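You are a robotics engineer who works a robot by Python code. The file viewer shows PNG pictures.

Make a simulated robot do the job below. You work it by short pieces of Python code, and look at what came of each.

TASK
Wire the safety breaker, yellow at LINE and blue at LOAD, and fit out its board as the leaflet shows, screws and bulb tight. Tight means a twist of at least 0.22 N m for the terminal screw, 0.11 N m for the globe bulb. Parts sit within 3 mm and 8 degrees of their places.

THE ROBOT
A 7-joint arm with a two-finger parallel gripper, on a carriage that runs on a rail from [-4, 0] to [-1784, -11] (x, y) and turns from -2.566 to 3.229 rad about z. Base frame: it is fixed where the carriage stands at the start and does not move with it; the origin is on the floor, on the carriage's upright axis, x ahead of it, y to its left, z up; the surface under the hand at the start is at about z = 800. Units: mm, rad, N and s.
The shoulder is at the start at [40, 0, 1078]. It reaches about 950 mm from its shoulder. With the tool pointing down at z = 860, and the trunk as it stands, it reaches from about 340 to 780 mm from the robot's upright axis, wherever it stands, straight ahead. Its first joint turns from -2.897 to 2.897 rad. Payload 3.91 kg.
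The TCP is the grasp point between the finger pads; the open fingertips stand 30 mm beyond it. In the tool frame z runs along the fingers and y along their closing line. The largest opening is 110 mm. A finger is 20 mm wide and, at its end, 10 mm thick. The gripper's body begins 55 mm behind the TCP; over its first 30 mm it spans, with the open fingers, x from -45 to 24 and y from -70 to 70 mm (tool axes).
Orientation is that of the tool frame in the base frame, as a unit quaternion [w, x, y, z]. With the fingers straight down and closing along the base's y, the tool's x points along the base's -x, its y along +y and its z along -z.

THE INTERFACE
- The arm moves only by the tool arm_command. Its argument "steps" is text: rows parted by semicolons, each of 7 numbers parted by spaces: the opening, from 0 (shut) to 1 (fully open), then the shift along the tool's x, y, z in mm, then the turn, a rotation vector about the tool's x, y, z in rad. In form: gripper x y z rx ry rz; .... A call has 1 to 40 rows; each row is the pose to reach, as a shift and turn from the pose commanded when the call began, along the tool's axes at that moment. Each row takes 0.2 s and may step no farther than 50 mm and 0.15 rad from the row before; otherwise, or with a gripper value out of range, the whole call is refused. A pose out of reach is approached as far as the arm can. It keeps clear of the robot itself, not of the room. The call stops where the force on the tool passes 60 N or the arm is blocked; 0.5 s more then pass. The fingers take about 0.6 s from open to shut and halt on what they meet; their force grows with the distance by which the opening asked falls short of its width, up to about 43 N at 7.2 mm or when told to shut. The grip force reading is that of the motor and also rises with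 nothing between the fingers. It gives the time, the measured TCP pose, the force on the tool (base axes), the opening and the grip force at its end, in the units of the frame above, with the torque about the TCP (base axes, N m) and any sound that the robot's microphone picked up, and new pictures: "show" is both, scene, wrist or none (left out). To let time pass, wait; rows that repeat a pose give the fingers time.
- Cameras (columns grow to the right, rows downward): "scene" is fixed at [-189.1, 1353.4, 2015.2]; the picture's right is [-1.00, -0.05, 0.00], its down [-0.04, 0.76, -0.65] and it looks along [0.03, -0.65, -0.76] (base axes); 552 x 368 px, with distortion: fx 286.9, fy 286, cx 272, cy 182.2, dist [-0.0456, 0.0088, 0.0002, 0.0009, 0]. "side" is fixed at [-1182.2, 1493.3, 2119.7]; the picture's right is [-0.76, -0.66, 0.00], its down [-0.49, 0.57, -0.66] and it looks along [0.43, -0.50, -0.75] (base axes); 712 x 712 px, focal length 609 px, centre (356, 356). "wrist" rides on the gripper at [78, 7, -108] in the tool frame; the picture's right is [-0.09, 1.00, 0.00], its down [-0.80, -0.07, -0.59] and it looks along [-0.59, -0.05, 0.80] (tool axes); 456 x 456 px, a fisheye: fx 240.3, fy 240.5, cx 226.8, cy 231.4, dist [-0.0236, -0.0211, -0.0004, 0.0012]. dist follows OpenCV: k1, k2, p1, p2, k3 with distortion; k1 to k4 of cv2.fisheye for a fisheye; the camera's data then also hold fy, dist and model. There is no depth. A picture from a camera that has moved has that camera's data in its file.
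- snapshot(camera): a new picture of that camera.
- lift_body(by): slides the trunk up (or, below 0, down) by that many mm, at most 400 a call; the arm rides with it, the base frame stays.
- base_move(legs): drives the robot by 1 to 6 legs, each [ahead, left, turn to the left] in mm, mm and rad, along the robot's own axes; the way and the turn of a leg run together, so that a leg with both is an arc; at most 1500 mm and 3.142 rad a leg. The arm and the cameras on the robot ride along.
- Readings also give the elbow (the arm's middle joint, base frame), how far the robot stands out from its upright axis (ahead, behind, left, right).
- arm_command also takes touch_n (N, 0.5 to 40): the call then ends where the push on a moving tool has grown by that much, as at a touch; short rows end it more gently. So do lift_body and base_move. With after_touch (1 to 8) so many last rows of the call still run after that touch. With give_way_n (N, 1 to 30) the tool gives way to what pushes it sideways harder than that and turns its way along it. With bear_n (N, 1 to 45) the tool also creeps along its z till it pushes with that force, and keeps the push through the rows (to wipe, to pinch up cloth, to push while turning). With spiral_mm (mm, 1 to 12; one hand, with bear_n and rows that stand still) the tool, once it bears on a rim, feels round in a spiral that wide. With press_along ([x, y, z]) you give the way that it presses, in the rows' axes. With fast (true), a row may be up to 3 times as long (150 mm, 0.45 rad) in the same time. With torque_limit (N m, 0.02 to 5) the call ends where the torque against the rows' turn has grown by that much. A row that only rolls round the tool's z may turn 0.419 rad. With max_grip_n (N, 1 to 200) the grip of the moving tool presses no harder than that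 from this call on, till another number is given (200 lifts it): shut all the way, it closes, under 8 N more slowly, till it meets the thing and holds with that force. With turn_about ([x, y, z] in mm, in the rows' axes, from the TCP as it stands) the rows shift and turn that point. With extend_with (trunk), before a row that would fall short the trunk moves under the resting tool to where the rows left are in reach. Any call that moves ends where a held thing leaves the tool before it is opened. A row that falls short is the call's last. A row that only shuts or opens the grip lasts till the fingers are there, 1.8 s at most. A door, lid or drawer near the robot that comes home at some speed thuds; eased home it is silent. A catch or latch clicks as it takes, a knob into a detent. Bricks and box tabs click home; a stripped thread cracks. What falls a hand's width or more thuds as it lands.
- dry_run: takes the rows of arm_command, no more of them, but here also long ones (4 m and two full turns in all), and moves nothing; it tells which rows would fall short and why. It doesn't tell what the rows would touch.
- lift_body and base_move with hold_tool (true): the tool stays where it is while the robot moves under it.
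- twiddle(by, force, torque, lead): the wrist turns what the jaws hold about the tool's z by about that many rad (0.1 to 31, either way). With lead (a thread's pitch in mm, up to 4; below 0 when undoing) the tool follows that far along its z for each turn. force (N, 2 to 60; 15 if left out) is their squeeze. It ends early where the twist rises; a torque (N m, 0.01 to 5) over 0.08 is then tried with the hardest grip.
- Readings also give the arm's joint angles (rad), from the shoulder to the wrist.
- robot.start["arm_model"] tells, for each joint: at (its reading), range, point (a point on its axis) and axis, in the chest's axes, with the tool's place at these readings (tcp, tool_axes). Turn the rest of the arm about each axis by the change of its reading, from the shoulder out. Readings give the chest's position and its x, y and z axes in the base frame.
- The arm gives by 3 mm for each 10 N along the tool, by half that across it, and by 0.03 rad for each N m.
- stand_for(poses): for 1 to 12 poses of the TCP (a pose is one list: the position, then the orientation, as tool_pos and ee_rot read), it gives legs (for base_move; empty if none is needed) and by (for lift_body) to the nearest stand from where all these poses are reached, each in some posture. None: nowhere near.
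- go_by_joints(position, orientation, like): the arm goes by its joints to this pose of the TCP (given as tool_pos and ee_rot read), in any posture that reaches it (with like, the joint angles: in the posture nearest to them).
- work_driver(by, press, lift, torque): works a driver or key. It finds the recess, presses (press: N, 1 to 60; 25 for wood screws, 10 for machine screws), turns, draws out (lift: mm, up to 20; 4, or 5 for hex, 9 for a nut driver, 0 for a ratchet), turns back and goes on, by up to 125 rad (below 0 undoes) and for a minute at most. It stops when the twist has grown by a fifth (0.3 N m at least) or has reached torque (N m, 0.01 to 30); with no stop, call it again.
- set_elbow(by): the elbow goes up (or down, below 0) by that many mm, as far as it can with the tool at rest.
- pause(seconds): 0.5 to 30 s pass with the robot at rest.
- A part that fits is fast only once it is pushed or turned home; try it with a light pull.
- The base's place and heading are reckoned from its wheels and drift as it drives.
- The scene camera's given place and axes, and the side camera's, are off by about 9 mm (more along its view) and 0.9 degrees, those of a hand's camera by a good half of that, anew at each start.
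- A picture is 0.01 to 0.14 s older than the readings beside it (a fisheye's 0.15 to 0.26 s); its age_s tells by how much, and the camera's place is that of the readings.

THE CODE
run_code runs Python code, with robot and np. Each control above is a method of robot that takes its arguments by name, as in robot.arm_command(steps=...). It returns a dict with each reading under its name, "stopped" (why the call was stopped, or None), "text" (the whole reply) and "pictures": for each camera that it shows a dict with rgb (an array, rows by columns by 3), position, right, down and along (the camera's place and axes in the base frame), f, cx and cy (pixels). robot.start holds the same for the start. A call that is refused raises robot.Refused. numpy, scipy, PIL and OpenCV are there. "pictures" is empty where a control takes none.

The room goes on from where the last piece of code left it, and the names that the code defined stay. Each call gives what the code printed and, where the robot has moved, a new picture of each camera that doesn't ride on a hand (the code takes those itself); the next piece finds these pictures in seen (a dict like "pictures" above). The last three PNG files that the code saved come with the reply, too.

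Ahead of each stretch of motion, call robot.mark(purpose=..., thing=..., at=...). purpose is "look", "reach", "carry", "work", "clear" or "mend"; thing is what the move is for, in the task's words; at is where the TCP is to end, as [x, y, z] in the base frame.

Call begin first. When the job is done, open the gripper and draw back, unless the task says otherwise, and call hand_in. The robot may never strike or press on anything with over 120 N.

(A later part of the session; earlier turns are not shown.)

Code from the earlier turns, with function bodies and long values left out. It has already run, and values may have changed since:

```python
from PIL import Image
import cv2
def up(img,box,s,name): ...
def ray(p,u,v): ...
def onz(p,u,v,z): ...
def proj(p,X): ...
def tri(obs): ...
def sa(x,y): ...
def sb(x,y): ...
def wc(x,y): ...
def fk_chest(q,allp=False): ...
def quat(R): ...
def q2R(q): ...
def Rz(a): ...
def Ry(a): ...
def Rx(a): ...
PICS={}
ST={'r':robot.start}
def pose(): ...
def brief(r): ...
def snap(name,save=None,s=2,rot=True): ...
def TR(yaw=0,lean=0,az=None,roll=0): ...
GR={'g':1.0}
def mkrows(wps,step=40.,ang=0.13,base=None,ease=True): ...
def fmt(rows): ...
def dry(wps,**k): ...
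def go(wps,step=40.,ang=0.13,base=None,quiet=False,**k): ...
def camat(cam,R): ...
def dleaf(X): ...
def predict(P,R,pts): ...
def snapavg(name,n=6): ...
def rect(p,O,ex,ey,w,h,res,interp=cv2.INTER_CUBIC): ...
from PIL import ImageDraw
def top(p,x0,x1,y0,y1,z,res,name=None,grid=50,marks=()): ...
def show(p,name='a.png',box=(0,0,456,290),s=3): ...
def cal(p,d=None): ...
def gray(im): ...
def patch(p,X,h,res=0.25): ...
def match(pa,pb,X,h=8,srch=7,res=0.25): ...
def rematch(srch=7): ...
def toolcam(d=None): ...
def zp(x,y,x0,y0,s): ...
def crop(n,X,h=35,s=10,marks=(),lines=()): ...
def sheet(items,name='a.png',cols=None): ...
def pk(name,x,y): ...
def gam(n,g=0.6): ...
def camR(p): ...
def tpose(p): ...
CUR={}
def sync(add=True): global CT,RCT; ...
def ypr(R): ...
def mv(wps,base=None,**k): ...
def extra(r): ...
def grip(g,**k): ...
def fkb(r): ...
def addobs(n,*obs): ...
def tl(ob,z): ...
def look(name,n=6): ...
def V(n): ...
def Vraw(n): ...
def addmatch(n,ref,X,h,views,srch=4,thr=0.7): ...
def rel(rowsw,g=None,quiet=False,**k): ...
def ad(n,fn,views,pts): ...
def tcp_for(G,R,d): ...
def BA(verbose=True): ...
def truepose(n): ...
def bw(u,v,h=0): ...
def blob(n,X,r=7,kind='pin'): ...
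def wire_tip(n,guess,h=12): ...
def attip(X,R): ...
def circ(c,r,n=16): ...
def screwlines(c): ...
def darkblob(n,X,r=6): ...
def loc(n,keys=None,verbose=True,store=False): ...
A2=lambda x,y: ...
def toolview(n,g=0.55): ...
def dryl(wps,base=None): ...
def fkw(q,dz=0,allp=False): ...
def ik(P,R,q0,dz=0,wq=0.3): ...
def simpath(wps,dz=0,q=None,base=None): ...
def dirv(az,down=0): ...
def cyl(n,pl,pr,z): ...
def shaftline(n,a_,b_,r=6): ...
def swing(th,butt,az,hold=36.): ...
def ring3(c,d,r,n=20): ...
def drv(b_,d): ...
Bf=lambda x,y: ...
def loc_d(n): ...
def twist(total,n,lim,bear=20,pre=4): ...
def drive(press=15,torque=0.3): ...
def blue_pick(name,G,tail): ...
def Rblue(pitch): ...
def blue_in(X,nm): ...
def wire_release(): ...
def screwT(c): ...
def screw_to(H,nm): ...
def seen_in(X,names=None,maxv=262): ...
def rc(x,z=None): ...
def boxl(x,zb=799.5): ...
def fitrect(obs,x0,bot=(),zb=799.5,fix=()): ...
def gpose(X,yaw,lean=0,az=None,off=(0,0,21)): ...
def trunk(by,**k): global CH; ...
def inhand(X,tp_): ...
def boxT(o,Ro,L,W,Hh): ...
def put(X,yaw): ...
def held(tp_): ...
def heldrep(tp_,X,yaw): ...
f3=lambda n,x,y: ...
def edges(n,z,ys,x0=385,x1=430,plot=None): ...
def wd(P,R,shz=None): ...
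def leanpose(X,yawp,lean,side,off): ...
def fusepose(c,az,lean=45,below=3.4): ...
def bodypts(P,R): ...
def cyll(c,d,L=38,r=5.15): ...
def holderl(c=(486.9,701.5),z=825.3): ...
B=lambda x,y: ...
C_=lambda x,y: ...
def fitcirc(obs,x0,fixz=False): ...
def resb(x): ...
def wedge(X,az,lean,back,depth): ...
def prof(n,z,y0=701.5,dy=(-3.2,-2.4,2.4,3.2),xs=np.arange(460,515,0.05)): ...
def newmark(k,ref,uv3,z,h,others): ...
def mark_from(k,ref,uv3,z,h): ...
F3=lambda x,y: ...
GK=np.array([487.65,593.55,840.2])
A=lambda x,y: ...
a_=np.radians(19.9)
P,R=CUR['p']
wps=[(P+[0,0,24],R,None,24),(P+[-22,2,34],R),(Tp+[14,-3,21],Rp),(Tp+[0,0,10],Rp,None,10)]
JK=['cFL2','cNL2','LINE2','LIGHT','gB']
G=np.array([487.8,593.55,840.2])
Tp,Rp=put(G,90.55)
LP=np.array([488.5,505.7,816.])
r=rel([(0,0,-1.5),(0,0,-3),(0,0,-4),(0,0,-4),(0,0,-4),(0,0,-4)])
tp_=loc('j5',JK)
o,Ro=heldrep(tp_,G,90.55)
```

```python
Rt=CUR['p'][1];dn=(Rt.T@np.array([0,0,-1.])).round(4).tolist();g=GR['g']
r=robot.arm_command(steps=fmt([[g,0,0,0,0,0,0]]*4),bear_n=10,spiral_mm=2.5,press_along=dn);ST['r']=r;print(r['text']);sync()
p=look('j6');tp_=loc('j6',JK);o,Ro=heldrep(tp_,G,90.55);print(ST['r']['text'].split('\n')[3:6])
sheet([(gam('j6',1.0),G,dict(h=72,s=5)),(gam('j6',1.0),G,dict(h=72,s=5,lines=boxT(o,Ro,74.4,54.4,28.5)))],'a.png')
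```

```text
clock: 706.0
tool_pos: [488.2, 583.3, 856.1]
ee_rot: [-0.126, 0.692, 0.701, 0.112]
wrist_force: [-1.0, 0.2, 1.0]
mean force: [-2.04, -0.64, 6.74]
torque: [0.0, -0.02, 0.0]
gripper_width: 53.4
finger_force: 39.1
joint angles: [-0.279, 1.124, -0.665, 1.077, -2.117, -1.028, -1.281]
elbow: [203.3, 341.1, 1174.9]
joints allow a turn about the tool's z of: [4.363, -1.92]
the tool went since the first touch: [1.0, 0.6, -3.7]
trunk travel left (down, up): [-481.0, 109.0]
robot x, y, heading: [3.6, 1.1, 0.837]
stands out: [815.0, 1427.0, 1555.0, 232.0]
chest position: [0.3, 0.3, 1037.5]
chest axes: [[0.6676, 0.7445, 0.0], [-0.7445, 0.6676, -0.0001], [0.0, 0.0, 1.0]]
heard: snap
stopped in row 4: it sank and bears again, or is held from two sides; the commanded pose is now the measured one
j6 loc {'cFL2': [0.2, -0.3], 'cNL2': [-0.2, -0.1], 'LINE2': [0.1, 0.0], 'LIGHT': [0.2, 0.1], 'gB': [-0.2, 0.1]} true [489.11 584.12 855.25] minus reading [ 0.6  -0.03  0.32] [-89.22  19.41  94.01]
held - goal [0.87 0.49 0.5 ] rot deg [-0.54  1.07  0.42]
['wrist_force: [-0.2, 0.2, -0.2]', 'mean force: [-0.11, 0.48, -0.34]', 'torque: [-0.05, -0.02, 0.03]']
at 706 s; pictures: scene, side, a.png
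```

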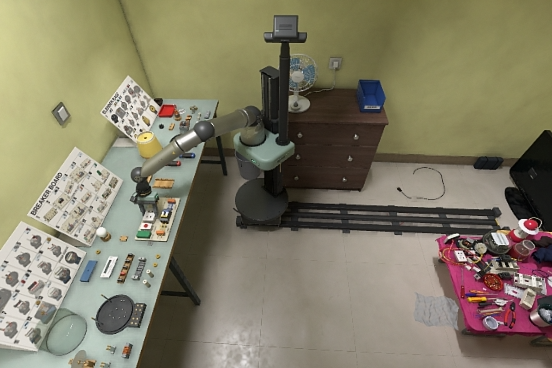

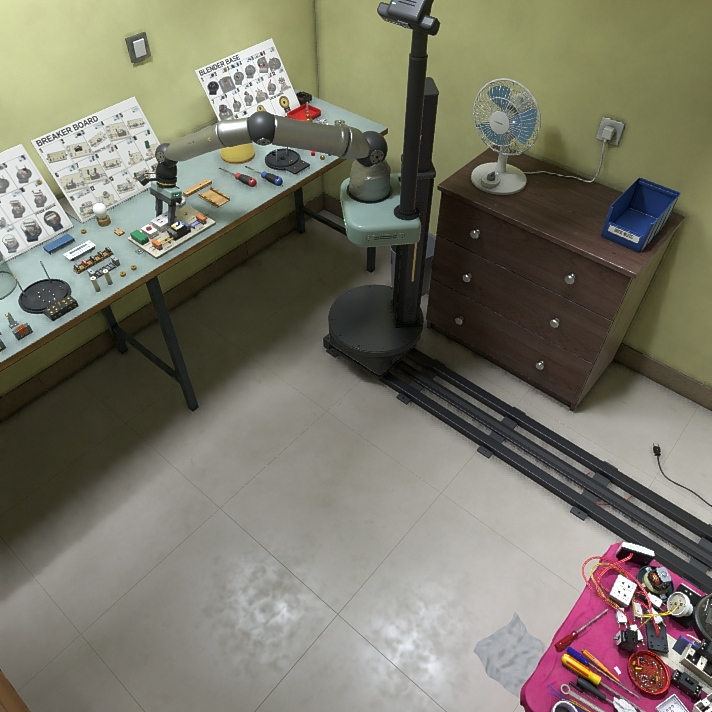

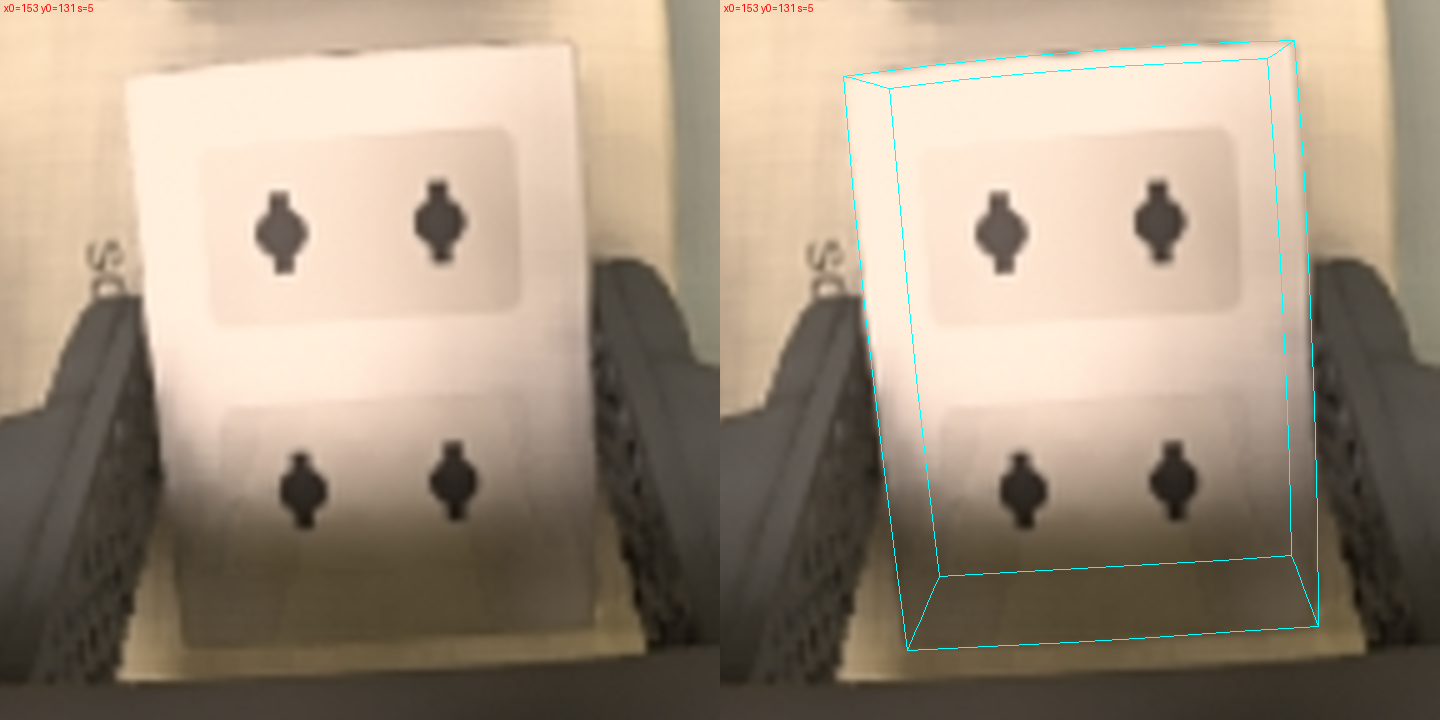

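```python
def silc(n,X,h=12):
    p=V(n);c=proj(p,X);x0,y0=int(c[0])-h,int(c[1])-h;a=p['rgb'][y0:y0+2*h+1,x0:x0+2*h+1].astype(float)
    b=cv2.resize(a[...,2],None,fx=6,fy=6,interpolation=cv2.INTER_CUBIC);bg=np.median(b[-10:,:]);lo=np.percentile(b,8)
    m=(b<(bg+lo)/2).astype(np.uint8);nn,lab=cv2.connectedComponents(m);l=lab[lab.shape[0]//2,lab.shape[1]//2];ys,xs=np.nonzero(lab==l)
    hull=cv2.convexHull(np.stack([xs,ys],1));M=cv2.moments(hull);return (p,*zp(M['m10']/M['m00'],M['m01']/M['m00'],x0,y0,6))
print(tri([silc(n,LP) for n in('k3','k4','v8','e11','f10','f6','e3','c8','e8')]))
robot.mark(purpose='clear',thing='socket',at=(CUR['p'][0]+[0,-8,36]).tolist())
grip(0.57)
P,R=CUR['p']
mv([(P+[0,-2,18],R,0.58,18),(P+[8,-14,40],R,0.55)])
p=snapavg('j7',3)
LHc=np.array([581.8,468.9,834.3]);Rl=TR(225);Tl=LHc-Rl@np.array([0,0,15.])
wps=[([545,515,892],TR(245,8,70),0.46),(Tl+[-2,3,36],Rl,0.43),(Tl+[0,0,21],Rl,0.43,15)]
Tq=np.array([488.5,505.7,846.4])-TR(225)@np.array([0,0,15.])
print(wd(Tl,Rl));simpath(wps+[(Tl,Rl),(Tq+[0,0,20],TR(225))])
robot.mark(purpose='reach',thing='lamp holder',at=Tl.tolist())
mv(wps)
p=look('m1');tp_=loc('m1',['cFR','LAMP','h1','h2','h3']);print(tp_[0]-Tl,ST['r']['joint angles'])
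def lampl(c):return [circ(c,18.1,32),circ(c,13.6,32),circ(c-[0,0,22.2],28,32),circ(c-[0,0,22.2],18.1,32)]
sheet([(gam('m1',1.0),LHc,dict(h=60,s=6)),(gam('m1',1.0),LHc,dict(h=60,s=6,lines=lampl(LHc)))],'a.png');show(V('m1'),'b.png')
```

```text
(array([488.41, 505.7 , 815.25]), [[0.1, -0.2], [0.3, -0.1], [-0.2, 0.0], [-0.7, 0.0], [-0.2, -0.2], [-0.2, -0.3], [-0.3, -0.3], [0.5, -0.2], [0.7, 0.8]])
t 707.0 P [488.52 584.13 854.94] ypr [-89.23  19.39  94.02] F [0.9, 0.4, -0.5] T [-0.02, -0.03, -0.01] w 62.8 gf 0.0
  > mean force: [0.05, 0.19, -0.13]
t 708.2 P [498.02 570.37 894.84] err [ 1.5   0.23 -0.1 ] rot err [-0.43 -1.94  1.34] ypr [-89.13  19.36  93.79] F [0.6, 0.1, 0.4] T [-0.01, 0.0, -0.01] w 60.7 gf 0.1
(np.float64(708.331744311943), np.float64(1054.3))
[545. 515. 892.] q [-0.25  1.15 -0.86  0.99 -2.23 -1.2  -0.79] err 0.0 elbow [ 217.  333. 1168.] wrist [ 535.  488. 1095.]
[579.8 471.9 885.3] q [-0.15  1.25 -0.93  0.81 -2.26 -1.38 -0.43] err 0.0 elbow [ 255.  319. 1135.] wrist [ 580.  472. 1090.]
[581.8 468.9 870.3] q [-0.14  1.26 -0.92  0.82 -2.25 -1.35 -0.44] err 0.0 elbow [ 256.  320. 1129.] wrist [ 582.  469. 1075.]
[581.8 468.9 849.3] q [-0.14  1.29 -0.91  0.83 -2.24 -1.32 -0.44] err 0.0 elbow [ 257.  322. 1119.] wrist [ 582.  469. 1054.]
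[488.5 505.7 881.4] q [-0.4   1.14 -0.94  1.13 -2.26 -1.26 -0.42] err 0.0 elbow [ 172.  354. 1174.] wrist [ 489.  506. 1086.]
t 710.5 P [580.53 467.62 870.53] err [-1.27 -1.28  0.23] rot err [ 3.21  3.42 -4.14] ypr [-135.24    0.27  136.76] F [1.0, -0.4, 0.1] T [-0.01, 0.0, -0.01] w 47.4 gf 0.0
m1 loc {'LAMP': [0.0, -0.5], 'h2': [-0.0, 0.4], 'h3': [-0.1, -0.1]} true [580.16 468.17 870.03] minus reading [-0.36  0.28 -0.66] [-135.24    0.23  128.82]
[-1.64 -0.73 20.73] [-0.148, 1.26, -0.92, 0.833, -2.25, -1.351, -0.443]
at 711 s; pictures: scene, side, a.png, b.png
```

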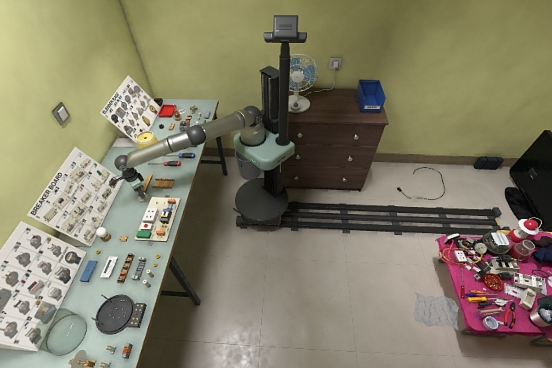

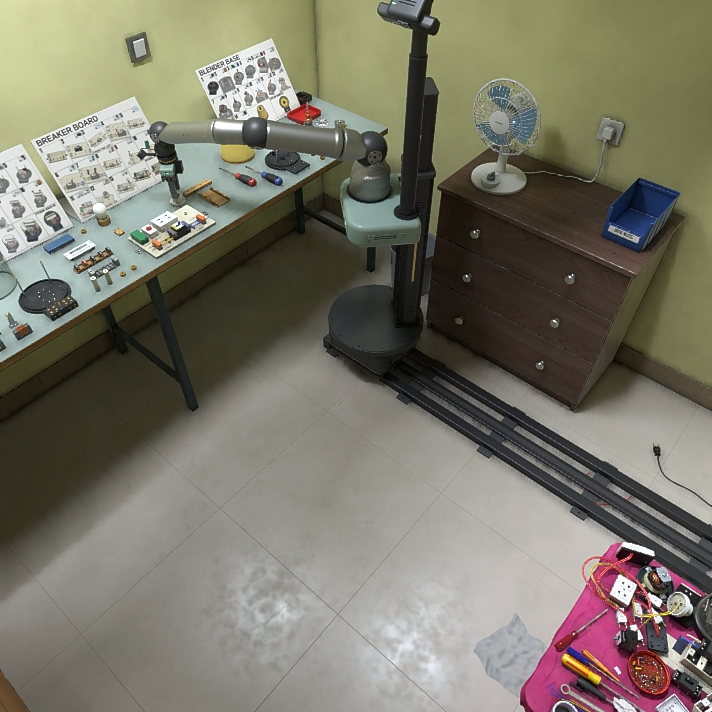

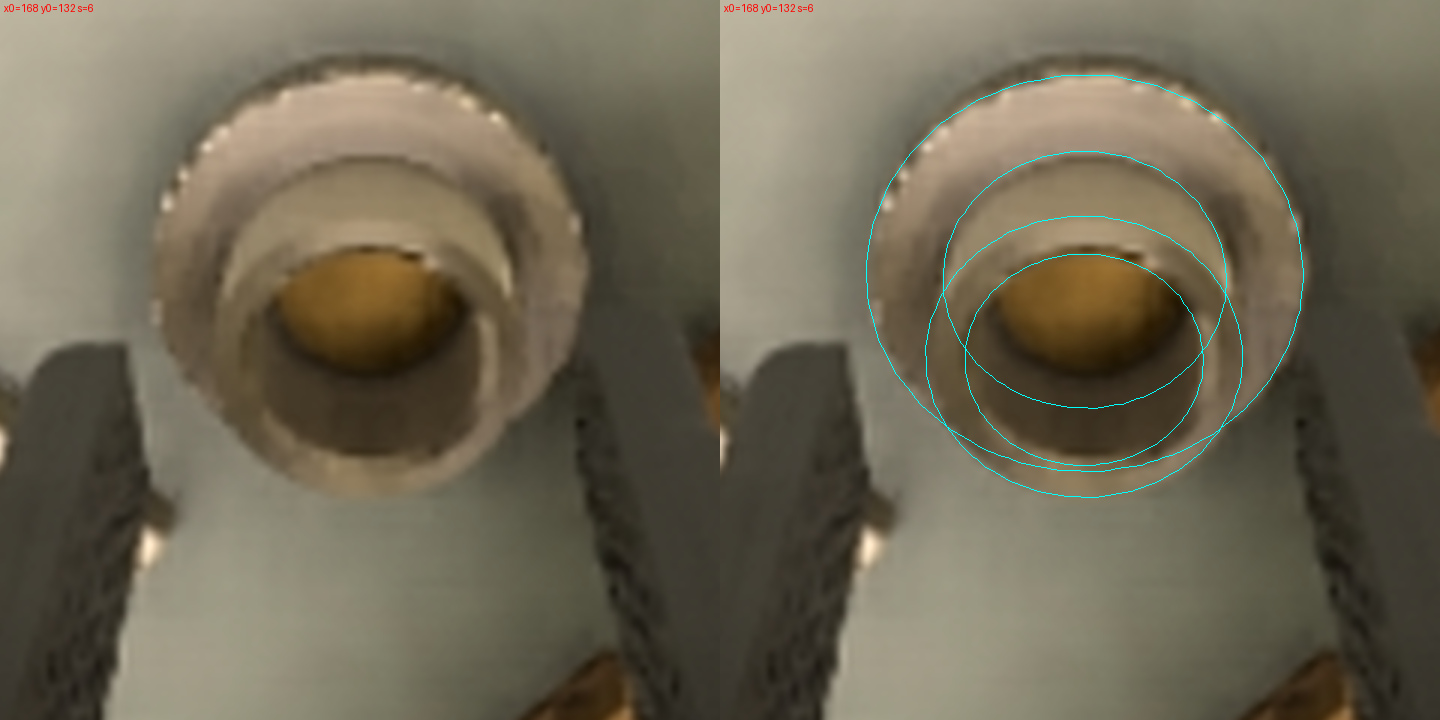

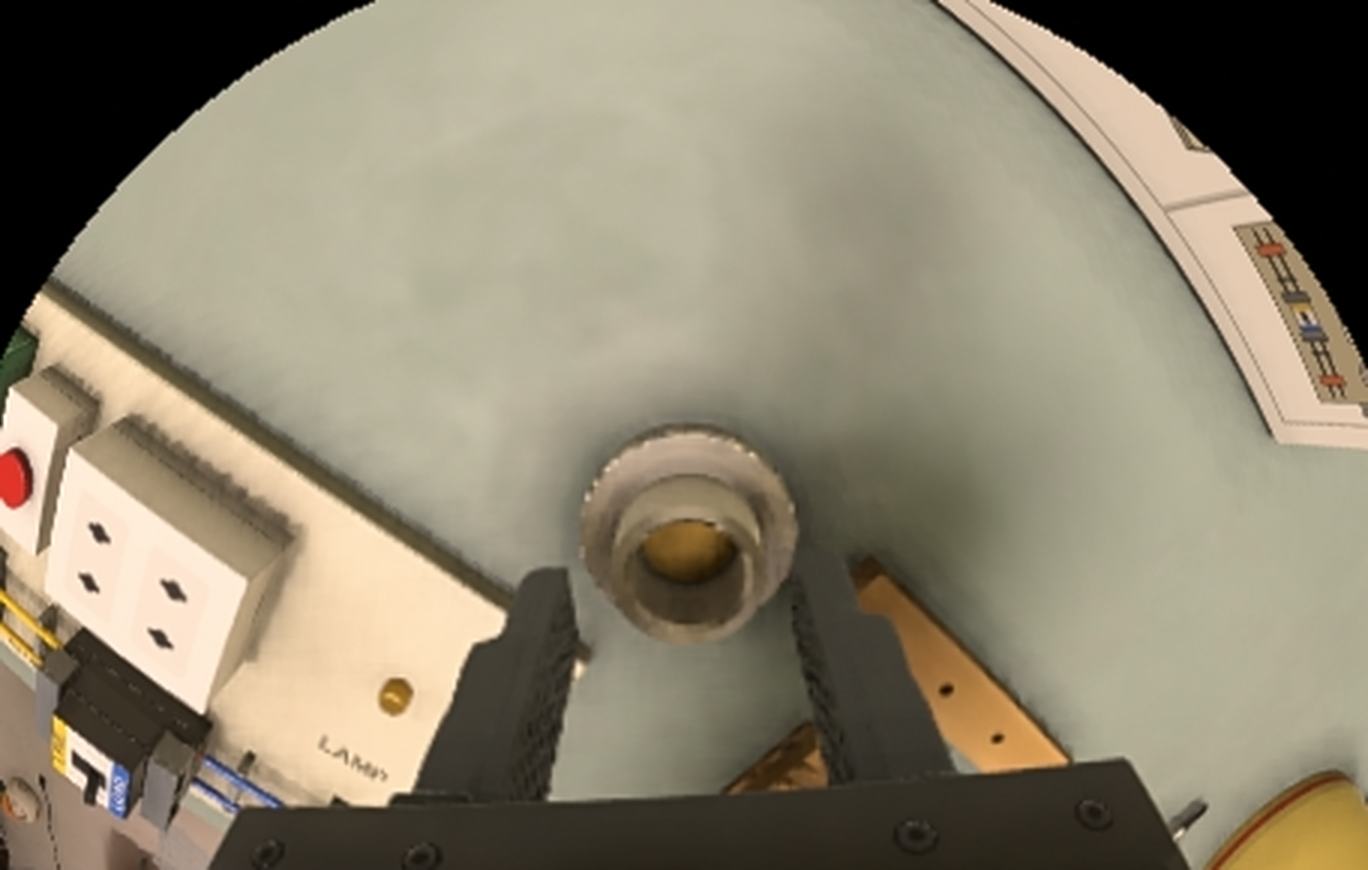

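```python
Pt,Rt=CUR['p'];LHd=LHc+0.55*Rt[:,1]+0.2*Rt[:,0];Tl=LHd-Rl@np.array([0,0,15.])
mv([(Tl+[0,0,7],Rl),(Tl,Rl,None,7)])
grip(0.25)
p=look('m2');tp_=loc('m2',['LAMP','h1','h2','h3']);Pt,Rt=tp_
OT=Rt.T@(LHd-Pt);print(OT);OT[1]=0
def lampT(c):return [circ(c,18,32),circ(c,13.6,32),circ(c+[0,0,22.2],28,32),circ(c+[0,0,22.2],18,32),circ(c+[0,0,34.8],27.5,32)]
sheet([(toolview('m2',.8),OT+[0,0,8],dict(h=60,s=6)),(toolview('m2',.8),OT+[0,0,8],dict(h=60,s=6,lines=lampT(OT)))],'a.png')
```

```text
t 711.9 P [583.37 469.35 849.  ] err [ 1.05  0.7  -0.3 ] rot err [ 0.4  -2.82  5.33] ypr [-134.69    0.16    8.14] F [0.8, 0.7, -0.3] T [-0.01, -0.01, -0.01] w 47.4 gf 0.0
t 712.4 P [583.29 469.51 849.12] ypr [-134.68    0.13   28.61] F [-0.1, -0.5, 0.1] T [0.01, 0.01, 0.01] w 34.5 gf 30.1
  > mean force: [-0.05, 0.1, 0.35]
m2 loc {'h1': [-0.1, 0.3], 'h2': [0.1, -0.1]} true [582.46 468.64 850.03] minus reading [-0.79 -0.9   0.9 ] [-134.69    0.11   31.62]
[-0.11 -0.11 15.73]
at 713 s; pictures: scene, side, a.png
```

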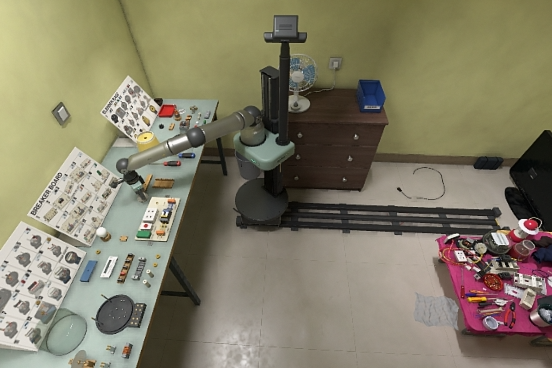

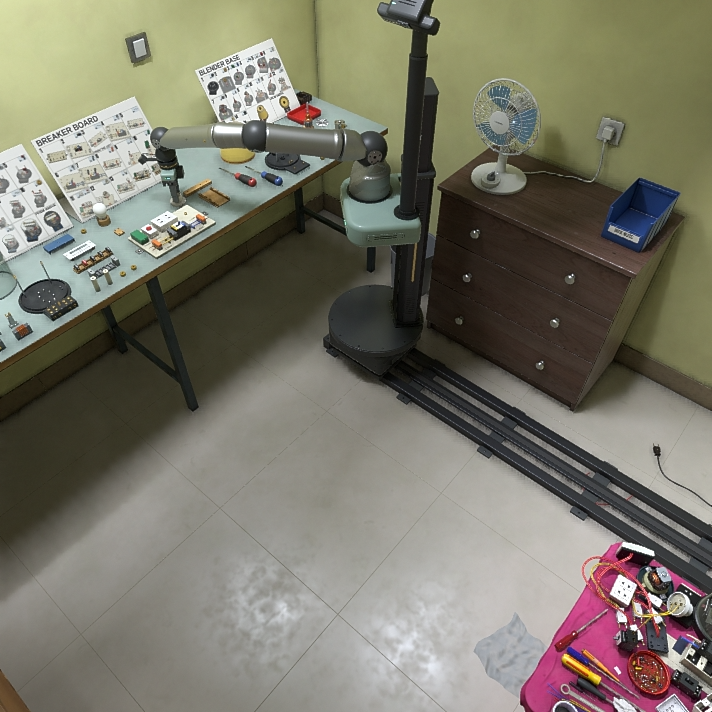

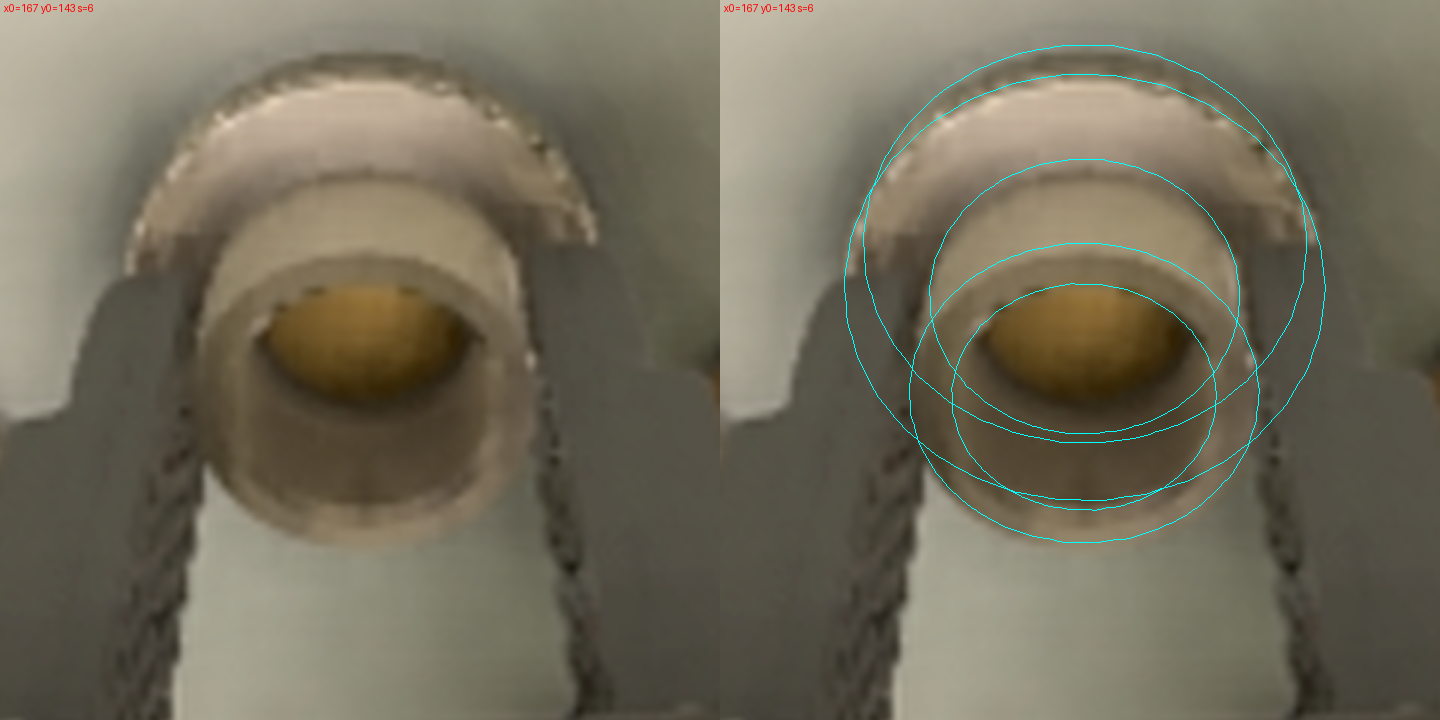

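```python
import inspect
OT=np.array([-0.8,0.1,15.7]);ORt=TR(225).T
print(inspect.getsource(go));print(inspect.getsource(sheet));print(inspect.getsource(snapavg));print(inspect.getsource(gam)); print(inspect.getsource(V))
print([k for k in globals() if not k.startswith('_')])
```

```text
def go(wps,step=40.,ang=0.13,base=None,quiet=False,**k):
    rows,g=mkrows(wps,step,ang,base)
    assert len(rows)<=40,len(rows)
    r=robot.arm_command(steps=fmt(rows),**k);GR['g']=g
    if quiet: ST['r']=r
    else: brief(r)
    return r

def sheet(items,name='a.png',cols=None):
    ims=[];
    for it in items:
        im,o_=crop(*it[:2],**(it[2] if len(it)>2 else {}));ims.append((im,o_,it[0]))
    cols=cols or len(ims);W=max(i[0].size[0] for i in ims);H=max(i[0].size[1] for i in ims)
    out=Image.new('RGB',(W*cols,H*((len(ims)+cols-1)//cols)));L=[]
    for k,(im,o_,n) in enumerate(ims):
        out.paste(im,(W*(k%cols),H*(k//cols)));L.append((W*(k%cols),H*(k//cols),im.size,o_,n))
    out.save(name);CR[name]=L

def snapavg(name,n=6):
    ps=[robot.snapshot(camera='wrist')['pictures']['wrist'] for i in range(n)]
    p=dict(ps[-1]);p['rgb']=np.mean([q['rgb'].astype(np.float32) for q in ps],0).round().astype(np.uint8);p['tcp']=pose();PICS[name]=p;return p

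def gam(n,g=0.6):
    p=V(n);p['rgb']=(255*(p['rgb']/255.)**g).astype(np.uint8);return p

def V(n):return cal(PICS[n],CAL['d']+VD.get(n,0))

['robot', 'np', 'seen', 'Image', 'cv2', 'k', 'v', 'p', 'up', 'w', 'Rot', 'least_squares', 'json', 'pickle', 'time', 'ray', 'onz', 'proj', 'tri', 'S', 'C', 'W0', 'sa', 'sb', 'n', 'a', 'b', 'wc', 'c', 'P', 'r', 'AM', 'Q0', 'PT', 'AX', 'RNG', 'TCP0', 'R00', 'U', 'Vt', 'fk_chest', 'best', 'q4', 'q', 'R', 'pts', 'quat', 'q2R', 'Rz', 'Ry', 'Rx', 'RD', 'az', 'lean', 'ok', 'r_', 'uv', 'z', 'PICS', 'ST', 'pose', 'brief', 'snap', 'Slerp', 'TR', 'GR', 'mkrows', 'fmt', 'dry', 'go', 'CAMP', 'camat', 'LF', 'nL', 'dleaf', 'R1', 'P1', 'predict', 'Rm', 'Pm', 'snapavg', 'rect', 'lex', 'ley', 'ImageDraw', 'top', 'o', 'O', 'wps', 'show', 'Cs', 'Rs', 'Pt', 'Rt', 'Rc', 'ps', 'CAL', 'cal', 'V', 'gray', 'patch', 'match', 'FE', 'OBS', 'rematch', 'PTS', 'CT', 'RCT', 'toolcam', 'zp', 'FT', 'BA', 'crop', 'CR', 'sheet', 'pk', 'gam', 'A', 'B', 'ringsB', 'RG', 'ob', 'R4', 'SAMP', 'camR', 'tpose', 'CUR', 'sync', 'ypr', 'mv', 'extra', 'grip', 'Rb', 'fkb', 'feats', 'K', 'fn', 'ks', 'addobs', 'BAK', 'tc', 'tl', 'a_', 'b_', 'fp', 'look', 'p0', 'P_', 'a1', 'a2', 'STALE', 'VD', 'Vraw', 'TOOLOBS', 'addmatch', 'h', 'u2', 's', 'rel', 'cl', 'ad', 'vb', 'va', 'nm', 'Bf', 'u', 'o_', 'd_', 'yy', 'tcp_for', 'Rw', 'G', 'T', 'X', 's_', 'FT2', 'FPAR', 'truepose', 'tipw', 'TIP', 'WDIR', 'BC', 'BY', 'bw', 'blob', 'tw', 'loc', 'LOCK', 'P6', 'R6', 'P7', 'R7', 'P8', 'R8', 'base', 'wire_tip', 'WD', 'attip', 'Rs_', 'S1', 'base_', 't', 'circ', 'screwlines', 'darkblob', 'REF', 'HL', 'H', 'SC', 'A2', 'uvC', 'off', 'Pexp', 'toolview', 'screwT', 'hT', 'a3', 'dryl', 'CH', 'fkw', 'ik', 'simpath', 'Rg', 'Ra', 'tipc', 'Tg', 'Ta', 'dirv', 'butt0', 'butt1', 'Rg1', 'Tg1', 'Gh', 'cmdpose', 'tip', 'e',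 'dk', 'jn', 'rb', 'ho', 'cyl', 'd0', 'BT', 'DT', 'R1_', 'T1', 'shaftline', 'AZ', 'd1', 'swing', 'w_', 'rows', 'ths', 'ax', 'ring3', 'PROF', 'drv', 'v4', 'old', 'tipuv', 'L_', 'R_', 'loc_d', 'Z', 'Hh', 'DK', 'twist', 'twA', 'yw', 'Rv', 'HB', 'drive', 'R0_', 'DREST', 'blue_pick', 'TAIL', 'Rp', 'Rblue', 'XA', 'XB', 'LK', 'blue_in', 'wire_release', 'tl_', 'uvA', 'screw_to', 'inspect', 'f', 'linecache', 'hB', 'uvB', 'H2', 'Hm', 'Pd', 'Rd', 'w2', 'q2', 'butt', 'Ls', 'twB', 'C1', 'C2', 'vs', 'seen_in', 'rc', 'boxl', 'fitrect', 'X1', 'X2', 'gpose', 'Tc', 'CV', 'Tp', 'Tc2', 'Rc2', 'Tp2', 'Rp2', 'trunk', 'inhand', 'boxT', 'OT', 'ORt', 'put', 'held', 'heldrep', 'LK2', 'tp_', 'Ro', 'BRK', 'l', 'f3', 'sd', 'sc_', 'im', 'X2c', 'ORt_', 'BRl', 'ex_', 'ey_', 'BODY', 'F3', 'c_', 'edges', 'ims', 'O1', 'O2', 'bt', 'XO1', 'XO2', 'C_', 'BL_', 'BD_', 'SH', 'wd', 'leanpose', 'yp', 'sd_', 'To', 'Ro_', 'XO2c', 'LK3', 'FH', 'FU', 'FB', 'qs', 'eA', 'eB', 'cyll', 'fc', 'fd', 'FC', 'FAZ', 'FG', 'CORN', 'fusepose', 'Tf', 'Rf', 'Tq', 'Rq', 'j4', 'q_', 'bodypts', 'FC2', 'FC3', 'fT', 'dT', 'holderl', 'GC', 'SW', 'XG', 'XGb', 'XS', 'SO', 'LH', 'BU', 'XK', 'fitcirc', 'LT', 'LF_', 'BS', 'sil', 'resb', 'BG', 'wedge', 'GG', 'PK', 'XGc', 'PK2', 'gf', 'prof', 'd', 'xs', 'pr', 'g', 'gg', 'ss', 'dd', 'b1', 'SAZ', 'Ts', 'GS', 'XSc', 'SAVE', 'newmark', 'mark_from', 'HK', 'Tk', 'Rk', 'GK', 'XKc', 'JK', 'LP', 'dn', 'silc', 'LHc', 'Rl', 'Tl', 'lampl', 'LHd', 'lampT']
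at 713 s; pictures: none, as the robot has not moved
```

```python
GL=np.array([488.4,505.7,846.4]);Rl=TR(225)
Tg=GL-Rl@OT
robot.mark(purpose='carry',thing='lamp holder',at=Tg.tolist())
P0=CUR['p'][0]
r=mv([(P0+[0,0,16],Rl,0.25,16),(P0+[-8,3,32],Rl,0.25,20),(Tg+[25,-10,21],Rl,0.25,35),(Tg+[4,-1.5,15],Rl,0.25,25),(Tg+[0,0,12],Rl,0.25,10)])
look('m3')
tp_=loc('m3',['cFR','LAMP','SOCK','cNR','LOAD','ear','h1','h2','h3'])
heldrep(tp_,GL,0)
show(gam('m3'),box=(0,0,456,330),s=3)
```

```text
t 714.6 P [488.75 507.1  873.67] err [-0.14  0.76 -0.43] rot err [-6.87 -1.09 -5.3 ] ypr [-135.3    0.4  -81.1] F [-1.1, 0.6, -1.1] T [-0.01, 0.0, -0.02] w 34.4 gf 42.2
m3 loc {'cFR': [-0.2, -0.7], 'LOAD': [0.0, -0.1], 'h1': [0.1, 0.4], 'h2': [0.1, 0.3], 'h3': [-0.1, -0.1]} true [488.86 507.15 873.58] minus reading [-0.08  0.17 -0.1 ] [-135.33    0.41  -80.84]
held - goal [-0.02  0.71 11.49] rot deg [-0.41 -0.07 -0.33]
at 715 s; pictures: scene, side, a.png
```

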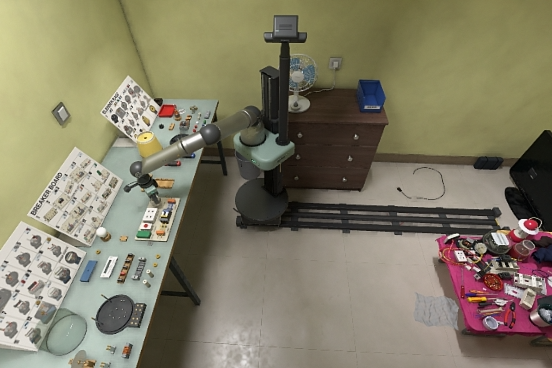

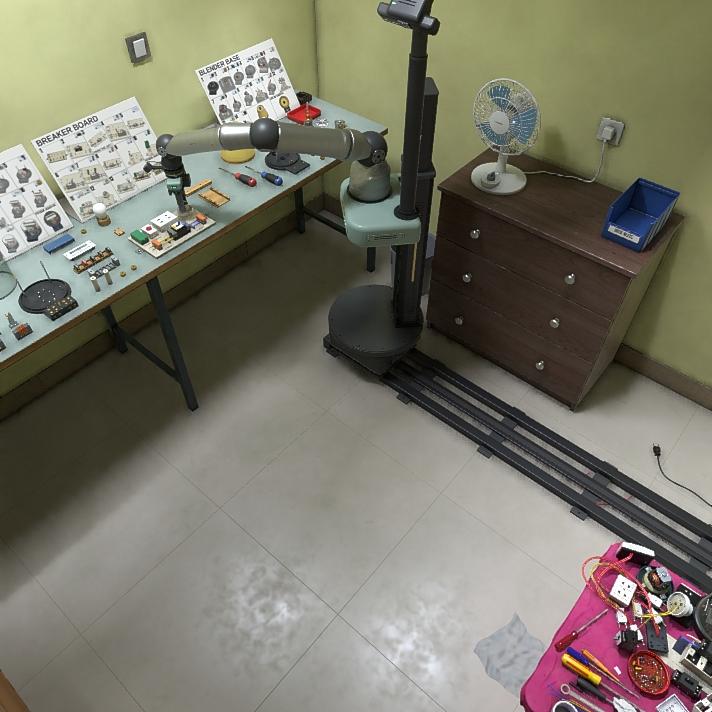

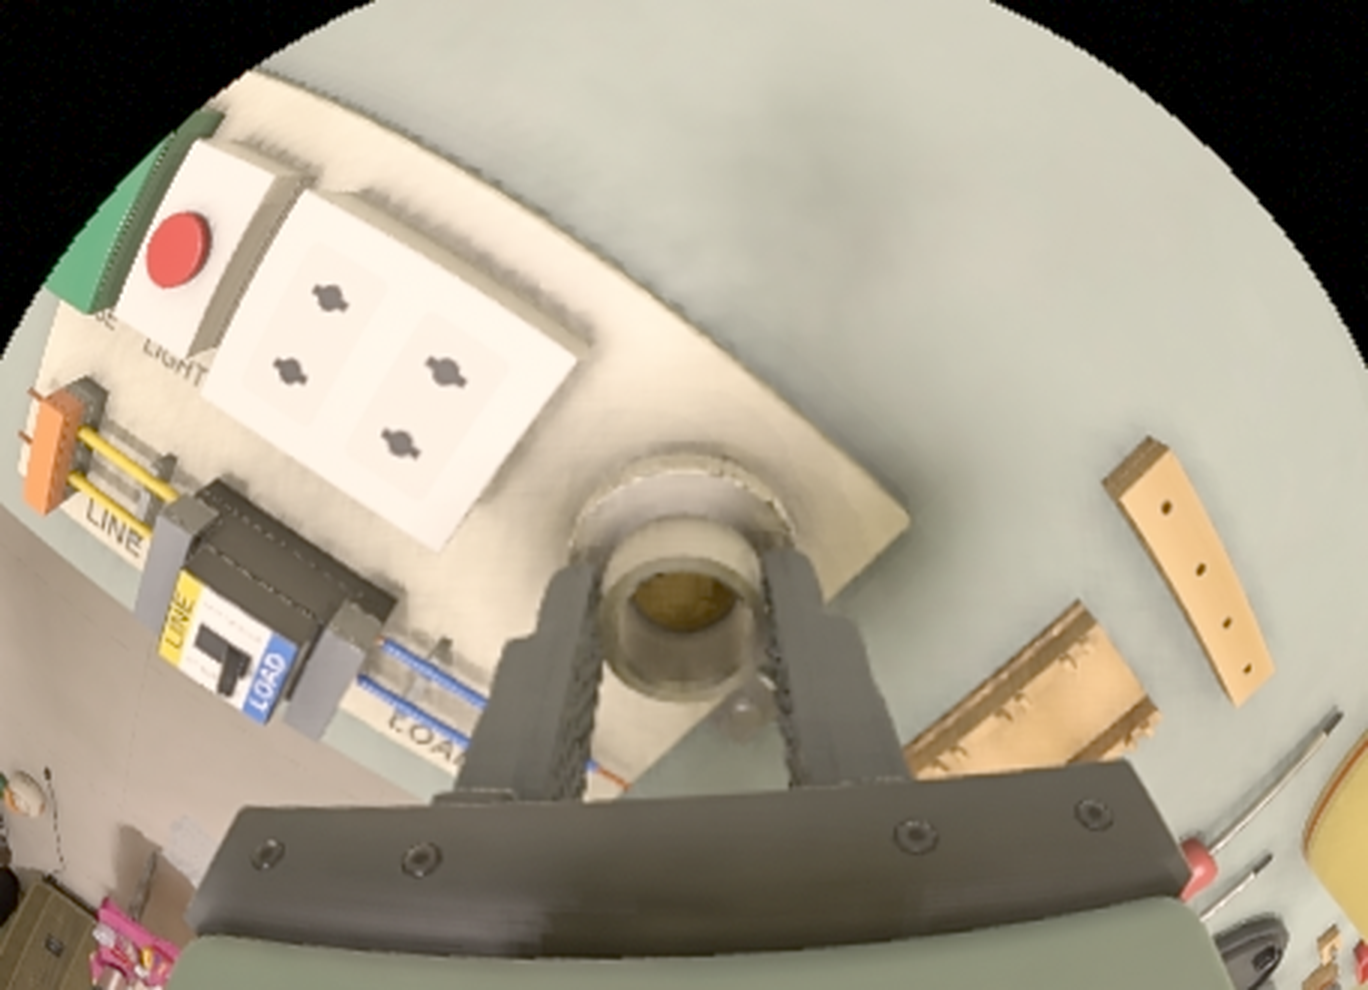

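```python
q=toolview('m3')
PICS['_t']=q
im=Image.fromarray(q['rgb'][135:255,168:288]).resize((1200,1200),Image.BICUBIC);d=ImageDraw.Draw(im)
for L in lampT(OT):
    uv=[(proj(q,X)-[168,135]+0.5)*10 for X in L]
    for u in uv:d.ellipse([u[0]-2,u[1]-2,u[0]+2,u[1]+2],fill=(255,0,0))
im.save('a.png')
```

```text
at 715 s; pictures: a.png
```

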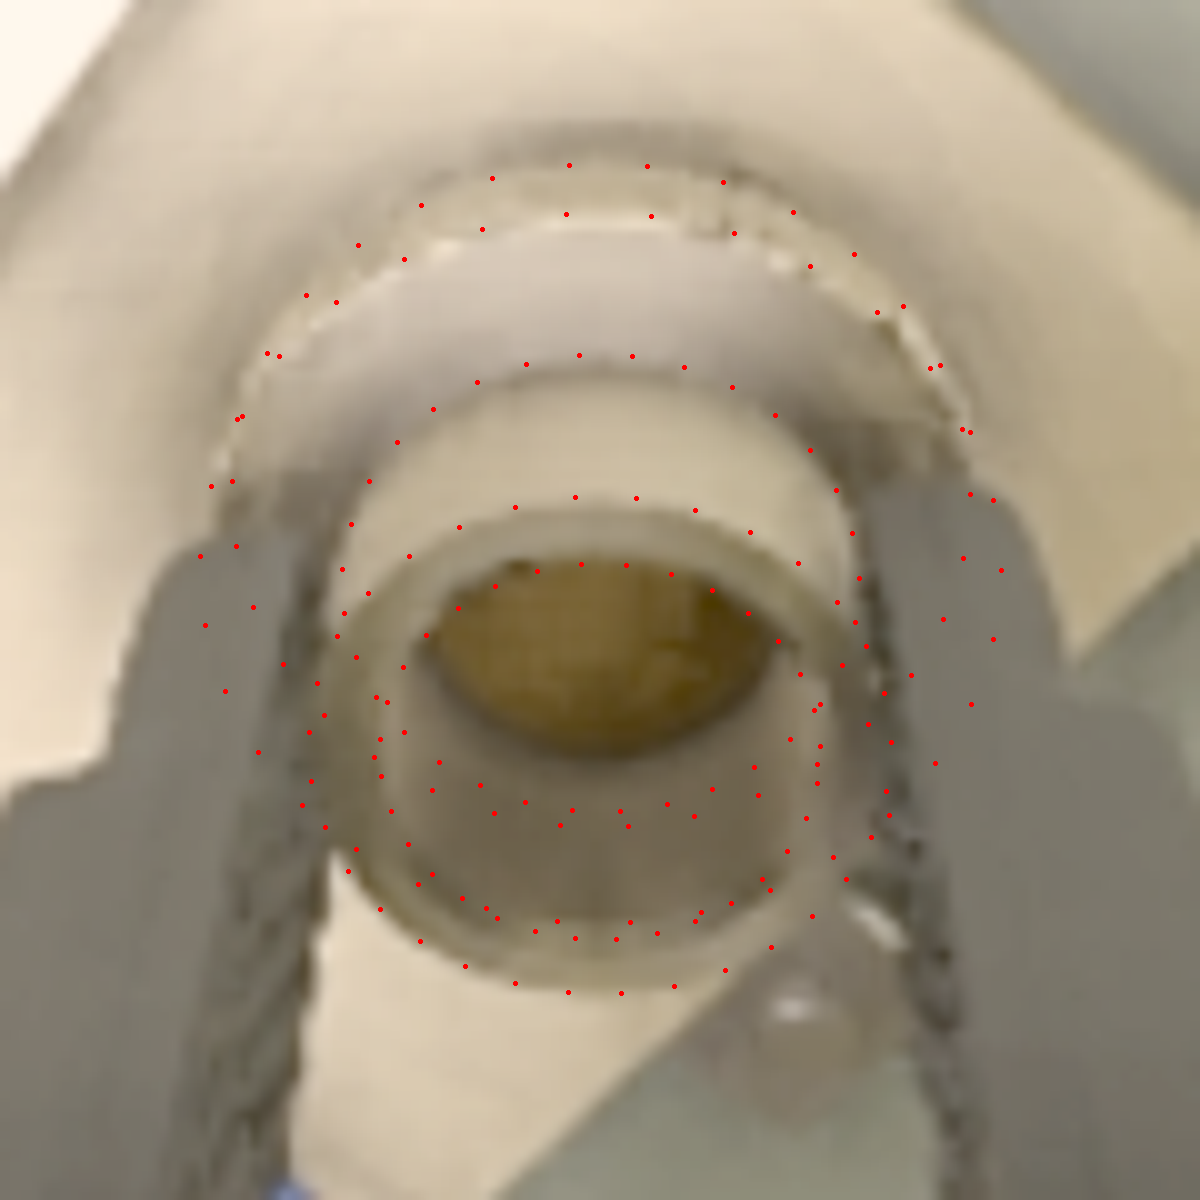

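```python
OT=np.array([-1.0,0.1,15.7]);Tg=GL-Rl@OT
robot.mark(purpose='carry',thing='lamp holder',at=Tg.tolist())
r=mv([(Tg+[0,0,8],Rl,0.25,3),(Tg+[0,0,-1.5],Rl,0.25,1.5)],touch_n=5)
print(r['text'][-600:])
look('m4');tp_=loc('m4',['cFR','LOAD','h1','h2','h3','ear']);heldrep(tp_,GL,0);print(ST['r']['wrist_force'])
```

```text
t 717.0 P [491.22 507.02 867.52] err [2.19 0.54 6.92] rot err [1.66 0.17 4.89] ypr [-134.72    0.1    96.04] F [1.7, 0.9, -0.8] T [0.02, 0.02, 0.0] w 34.4 gf 42.2
  STOP: stopped in row 7: the force on the tool changed by as much as was asked; the commanded pose now lies on the row's line, as far along as the tool got
  > stopped in row 7: the force on the tool changed by as much as was asked; the commanded pose now lies on the row's line, as far along as the tool got
02, 0.02, 0.0]
gripper_width: 34.4
finger_force: 42.2
joint angles: [-0.396, 1.159, -0.932, 1.138, -2.246, -1.236, -0.436]
elbow: [176.0, 355.3, 1168.2]
joints allow a turn about the tool's z of: [3.491, -2.793]
trunk travel left (down, up): [-481.0, 109.0]
robot x, y, heading: [3.6, 1.1, 0.837]
stands out: [806.0, 1427.0, 1555.0, 232.0]
chest position: [0.3, 0.3, 1037.6]
chest axes: [[0.6676, 0.7446, 0.0], [-0.7446, 0.6676, 0.0], [0.0, 0.0, 1.0]]
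stopped in row 7: the force on the tool changed by as much as was asked; the commanded pose now lies on the row's line, as far along as the tool got
m4 loc {'cFR': [-0.0, -1.0], 'h1': [-0.0, 0.8], 'h2': [0.0, 0.5], 'h3': [-0.2, -0.1]} true [489.08 506.28 867.59] minus reading [-1.36 -0.3  -0.38] [-134.75    0.17 -172.88]
held - goal [ 0.   -0.2   5.49] rot deg [-0.02  0.17  0.25]
[-1.7, -1.1, -0.1]
at 718 s; pictures: scene, side
```

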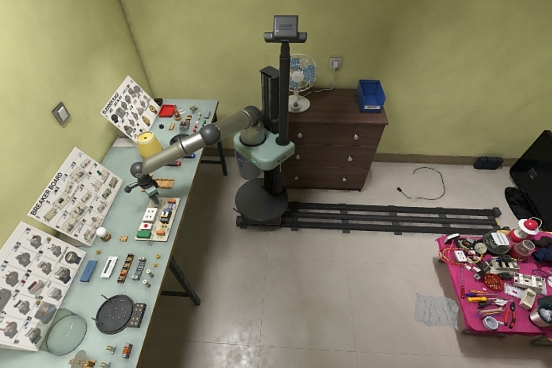

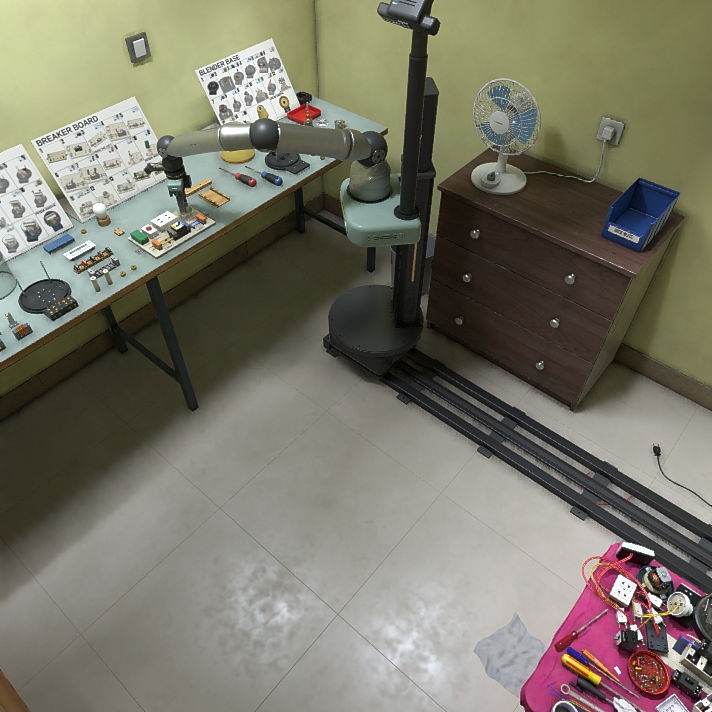

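```python
robot.mark(purpose='work',thing='lamp holder',at=Tg.tolist())
r=rel([[-0.2,-0.15,-1.2*k] for k in range(1,9)],touch_n=11)
look('m5');tp_=loc('m5',['cFR','LOAD','h1','h2','h3','ear']);heldrep(tp_,GL,0);print(ST['r']['wrist_force'])
```

```text
t 719.6 P [489.34 506.51 864.08] ypr [-134.66    0.3   143.4 ] F [-2.7, 0.1, -0.5] T [-0.02, 0.12, -0.03] w 34.4 gf 42.1
  STOP: stopped in row 8: the force on the tool changed by as much as was asked; the commanded pose now lies on the row's line, as far along as the tool got
  > stopped in row 8: the force on the tool changed by as much as was asked; the commanded pose now lies on the row's line, as far along as the tool got
m5 loc {'cFR': [-0.0, -1.3], 'h1': [0.0, 0.4], 'h2': [0.1, 0.4], 'h3': [-0.0, -0.1]} true [488.93 505.62 865.07] minus reading [-0.42 -0.89  0.99] [-134.69    0.27  145.75]
held - goal [-0.17 -0.82  2.97] rot deg [0.15 0.22 0.31]
[-2.9, -0.4, -0.5]
at 720 s; pictures: scene, side
```

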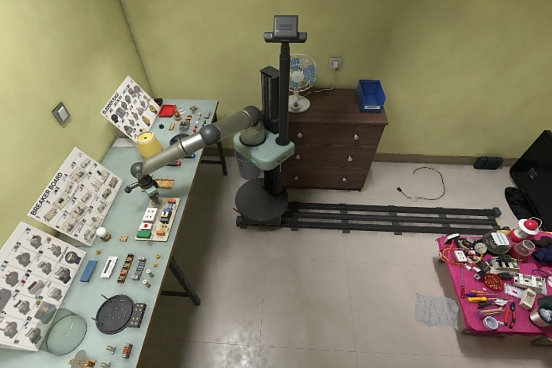

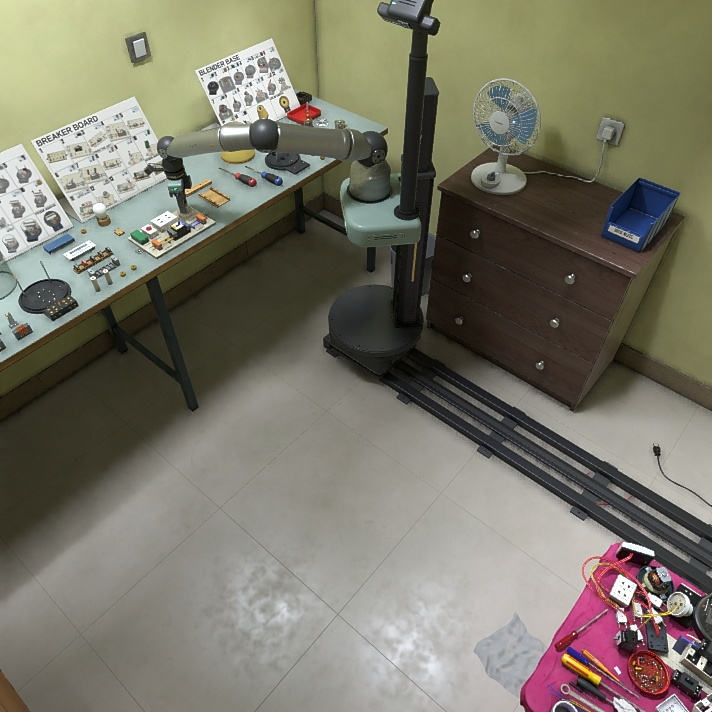

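```python
P,R=CUR['p']
r=robot.arm_command(steps=fmt([[GR['g'],0,0,0,0,0,0]]*4),bear_n=14,spiral_mm=1.5,press_along=(R.T@np.array([0,0,-1.])).round(4).tolist());ST['r']=r
print(r['text'])
look('m6');tp_=loc('m6',['cFR','LOAD','h1','h2','h3','ear']);heldrep(tp_,GL,0);print(ST['r']['wrist_force'])
```

```text
clock: 728.7
tool_pos: [489.0, 506.1, 861.6]
ee_rot: [-0.003, 0.92, 0.393, 0.002]
wrist_force: [-1.1, 0.5, 0.6]
mean force: [-2.03, -0.61, 7.21]
torque: [0.03, 0.02, -0.02]
gripper_width: 33.9
finger_force: 41.4
joint angles: [-0.394, 1.161, -0.925, 1.147, -2.243, -1.222, -0.457]
elbow: [173.8, 355.0, 1167.3]
joints allow a turn about the tool's z of: [3.491, -2.793]
the tool went since the first touch: [-0.2, -0.3, -2.7]
trunk travel left (down, up): [-481.0, 109.0]
robot x, y, heading: [3.6, 1.1, 0.837]
stands out: [805.0, 1427.0, 1555.0, 232.0]
chest position: [0.3, 0.3, 1037.5]
chest axes: [[0.6676, 0.7446, 0.0], [-0.7446, 0.6676, 0.0], [0.0, 0.0, 1.0]]
heard: snap
stopped in row 4: it sank and bears again, or is held from two sides; the commanded pose is now the measured one
m6 loc {'cFR': [-0.1, -1.1], 'h1': [0.1, 0.5], 'h2': [0.0, 0.4], 'h3': [-0.1, -0.2]} true [488.72 505.78 862.56] minus reading [-0.24  0.11 -0.  ] [-133.85    0.41   80.43]
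held - goal [-0.29 -0.6   0.45] rot deg [ 0.4  -0.07  1.15]
[0.3, -0.4, -0.5]
at 729 s; pictures: scene, side
```

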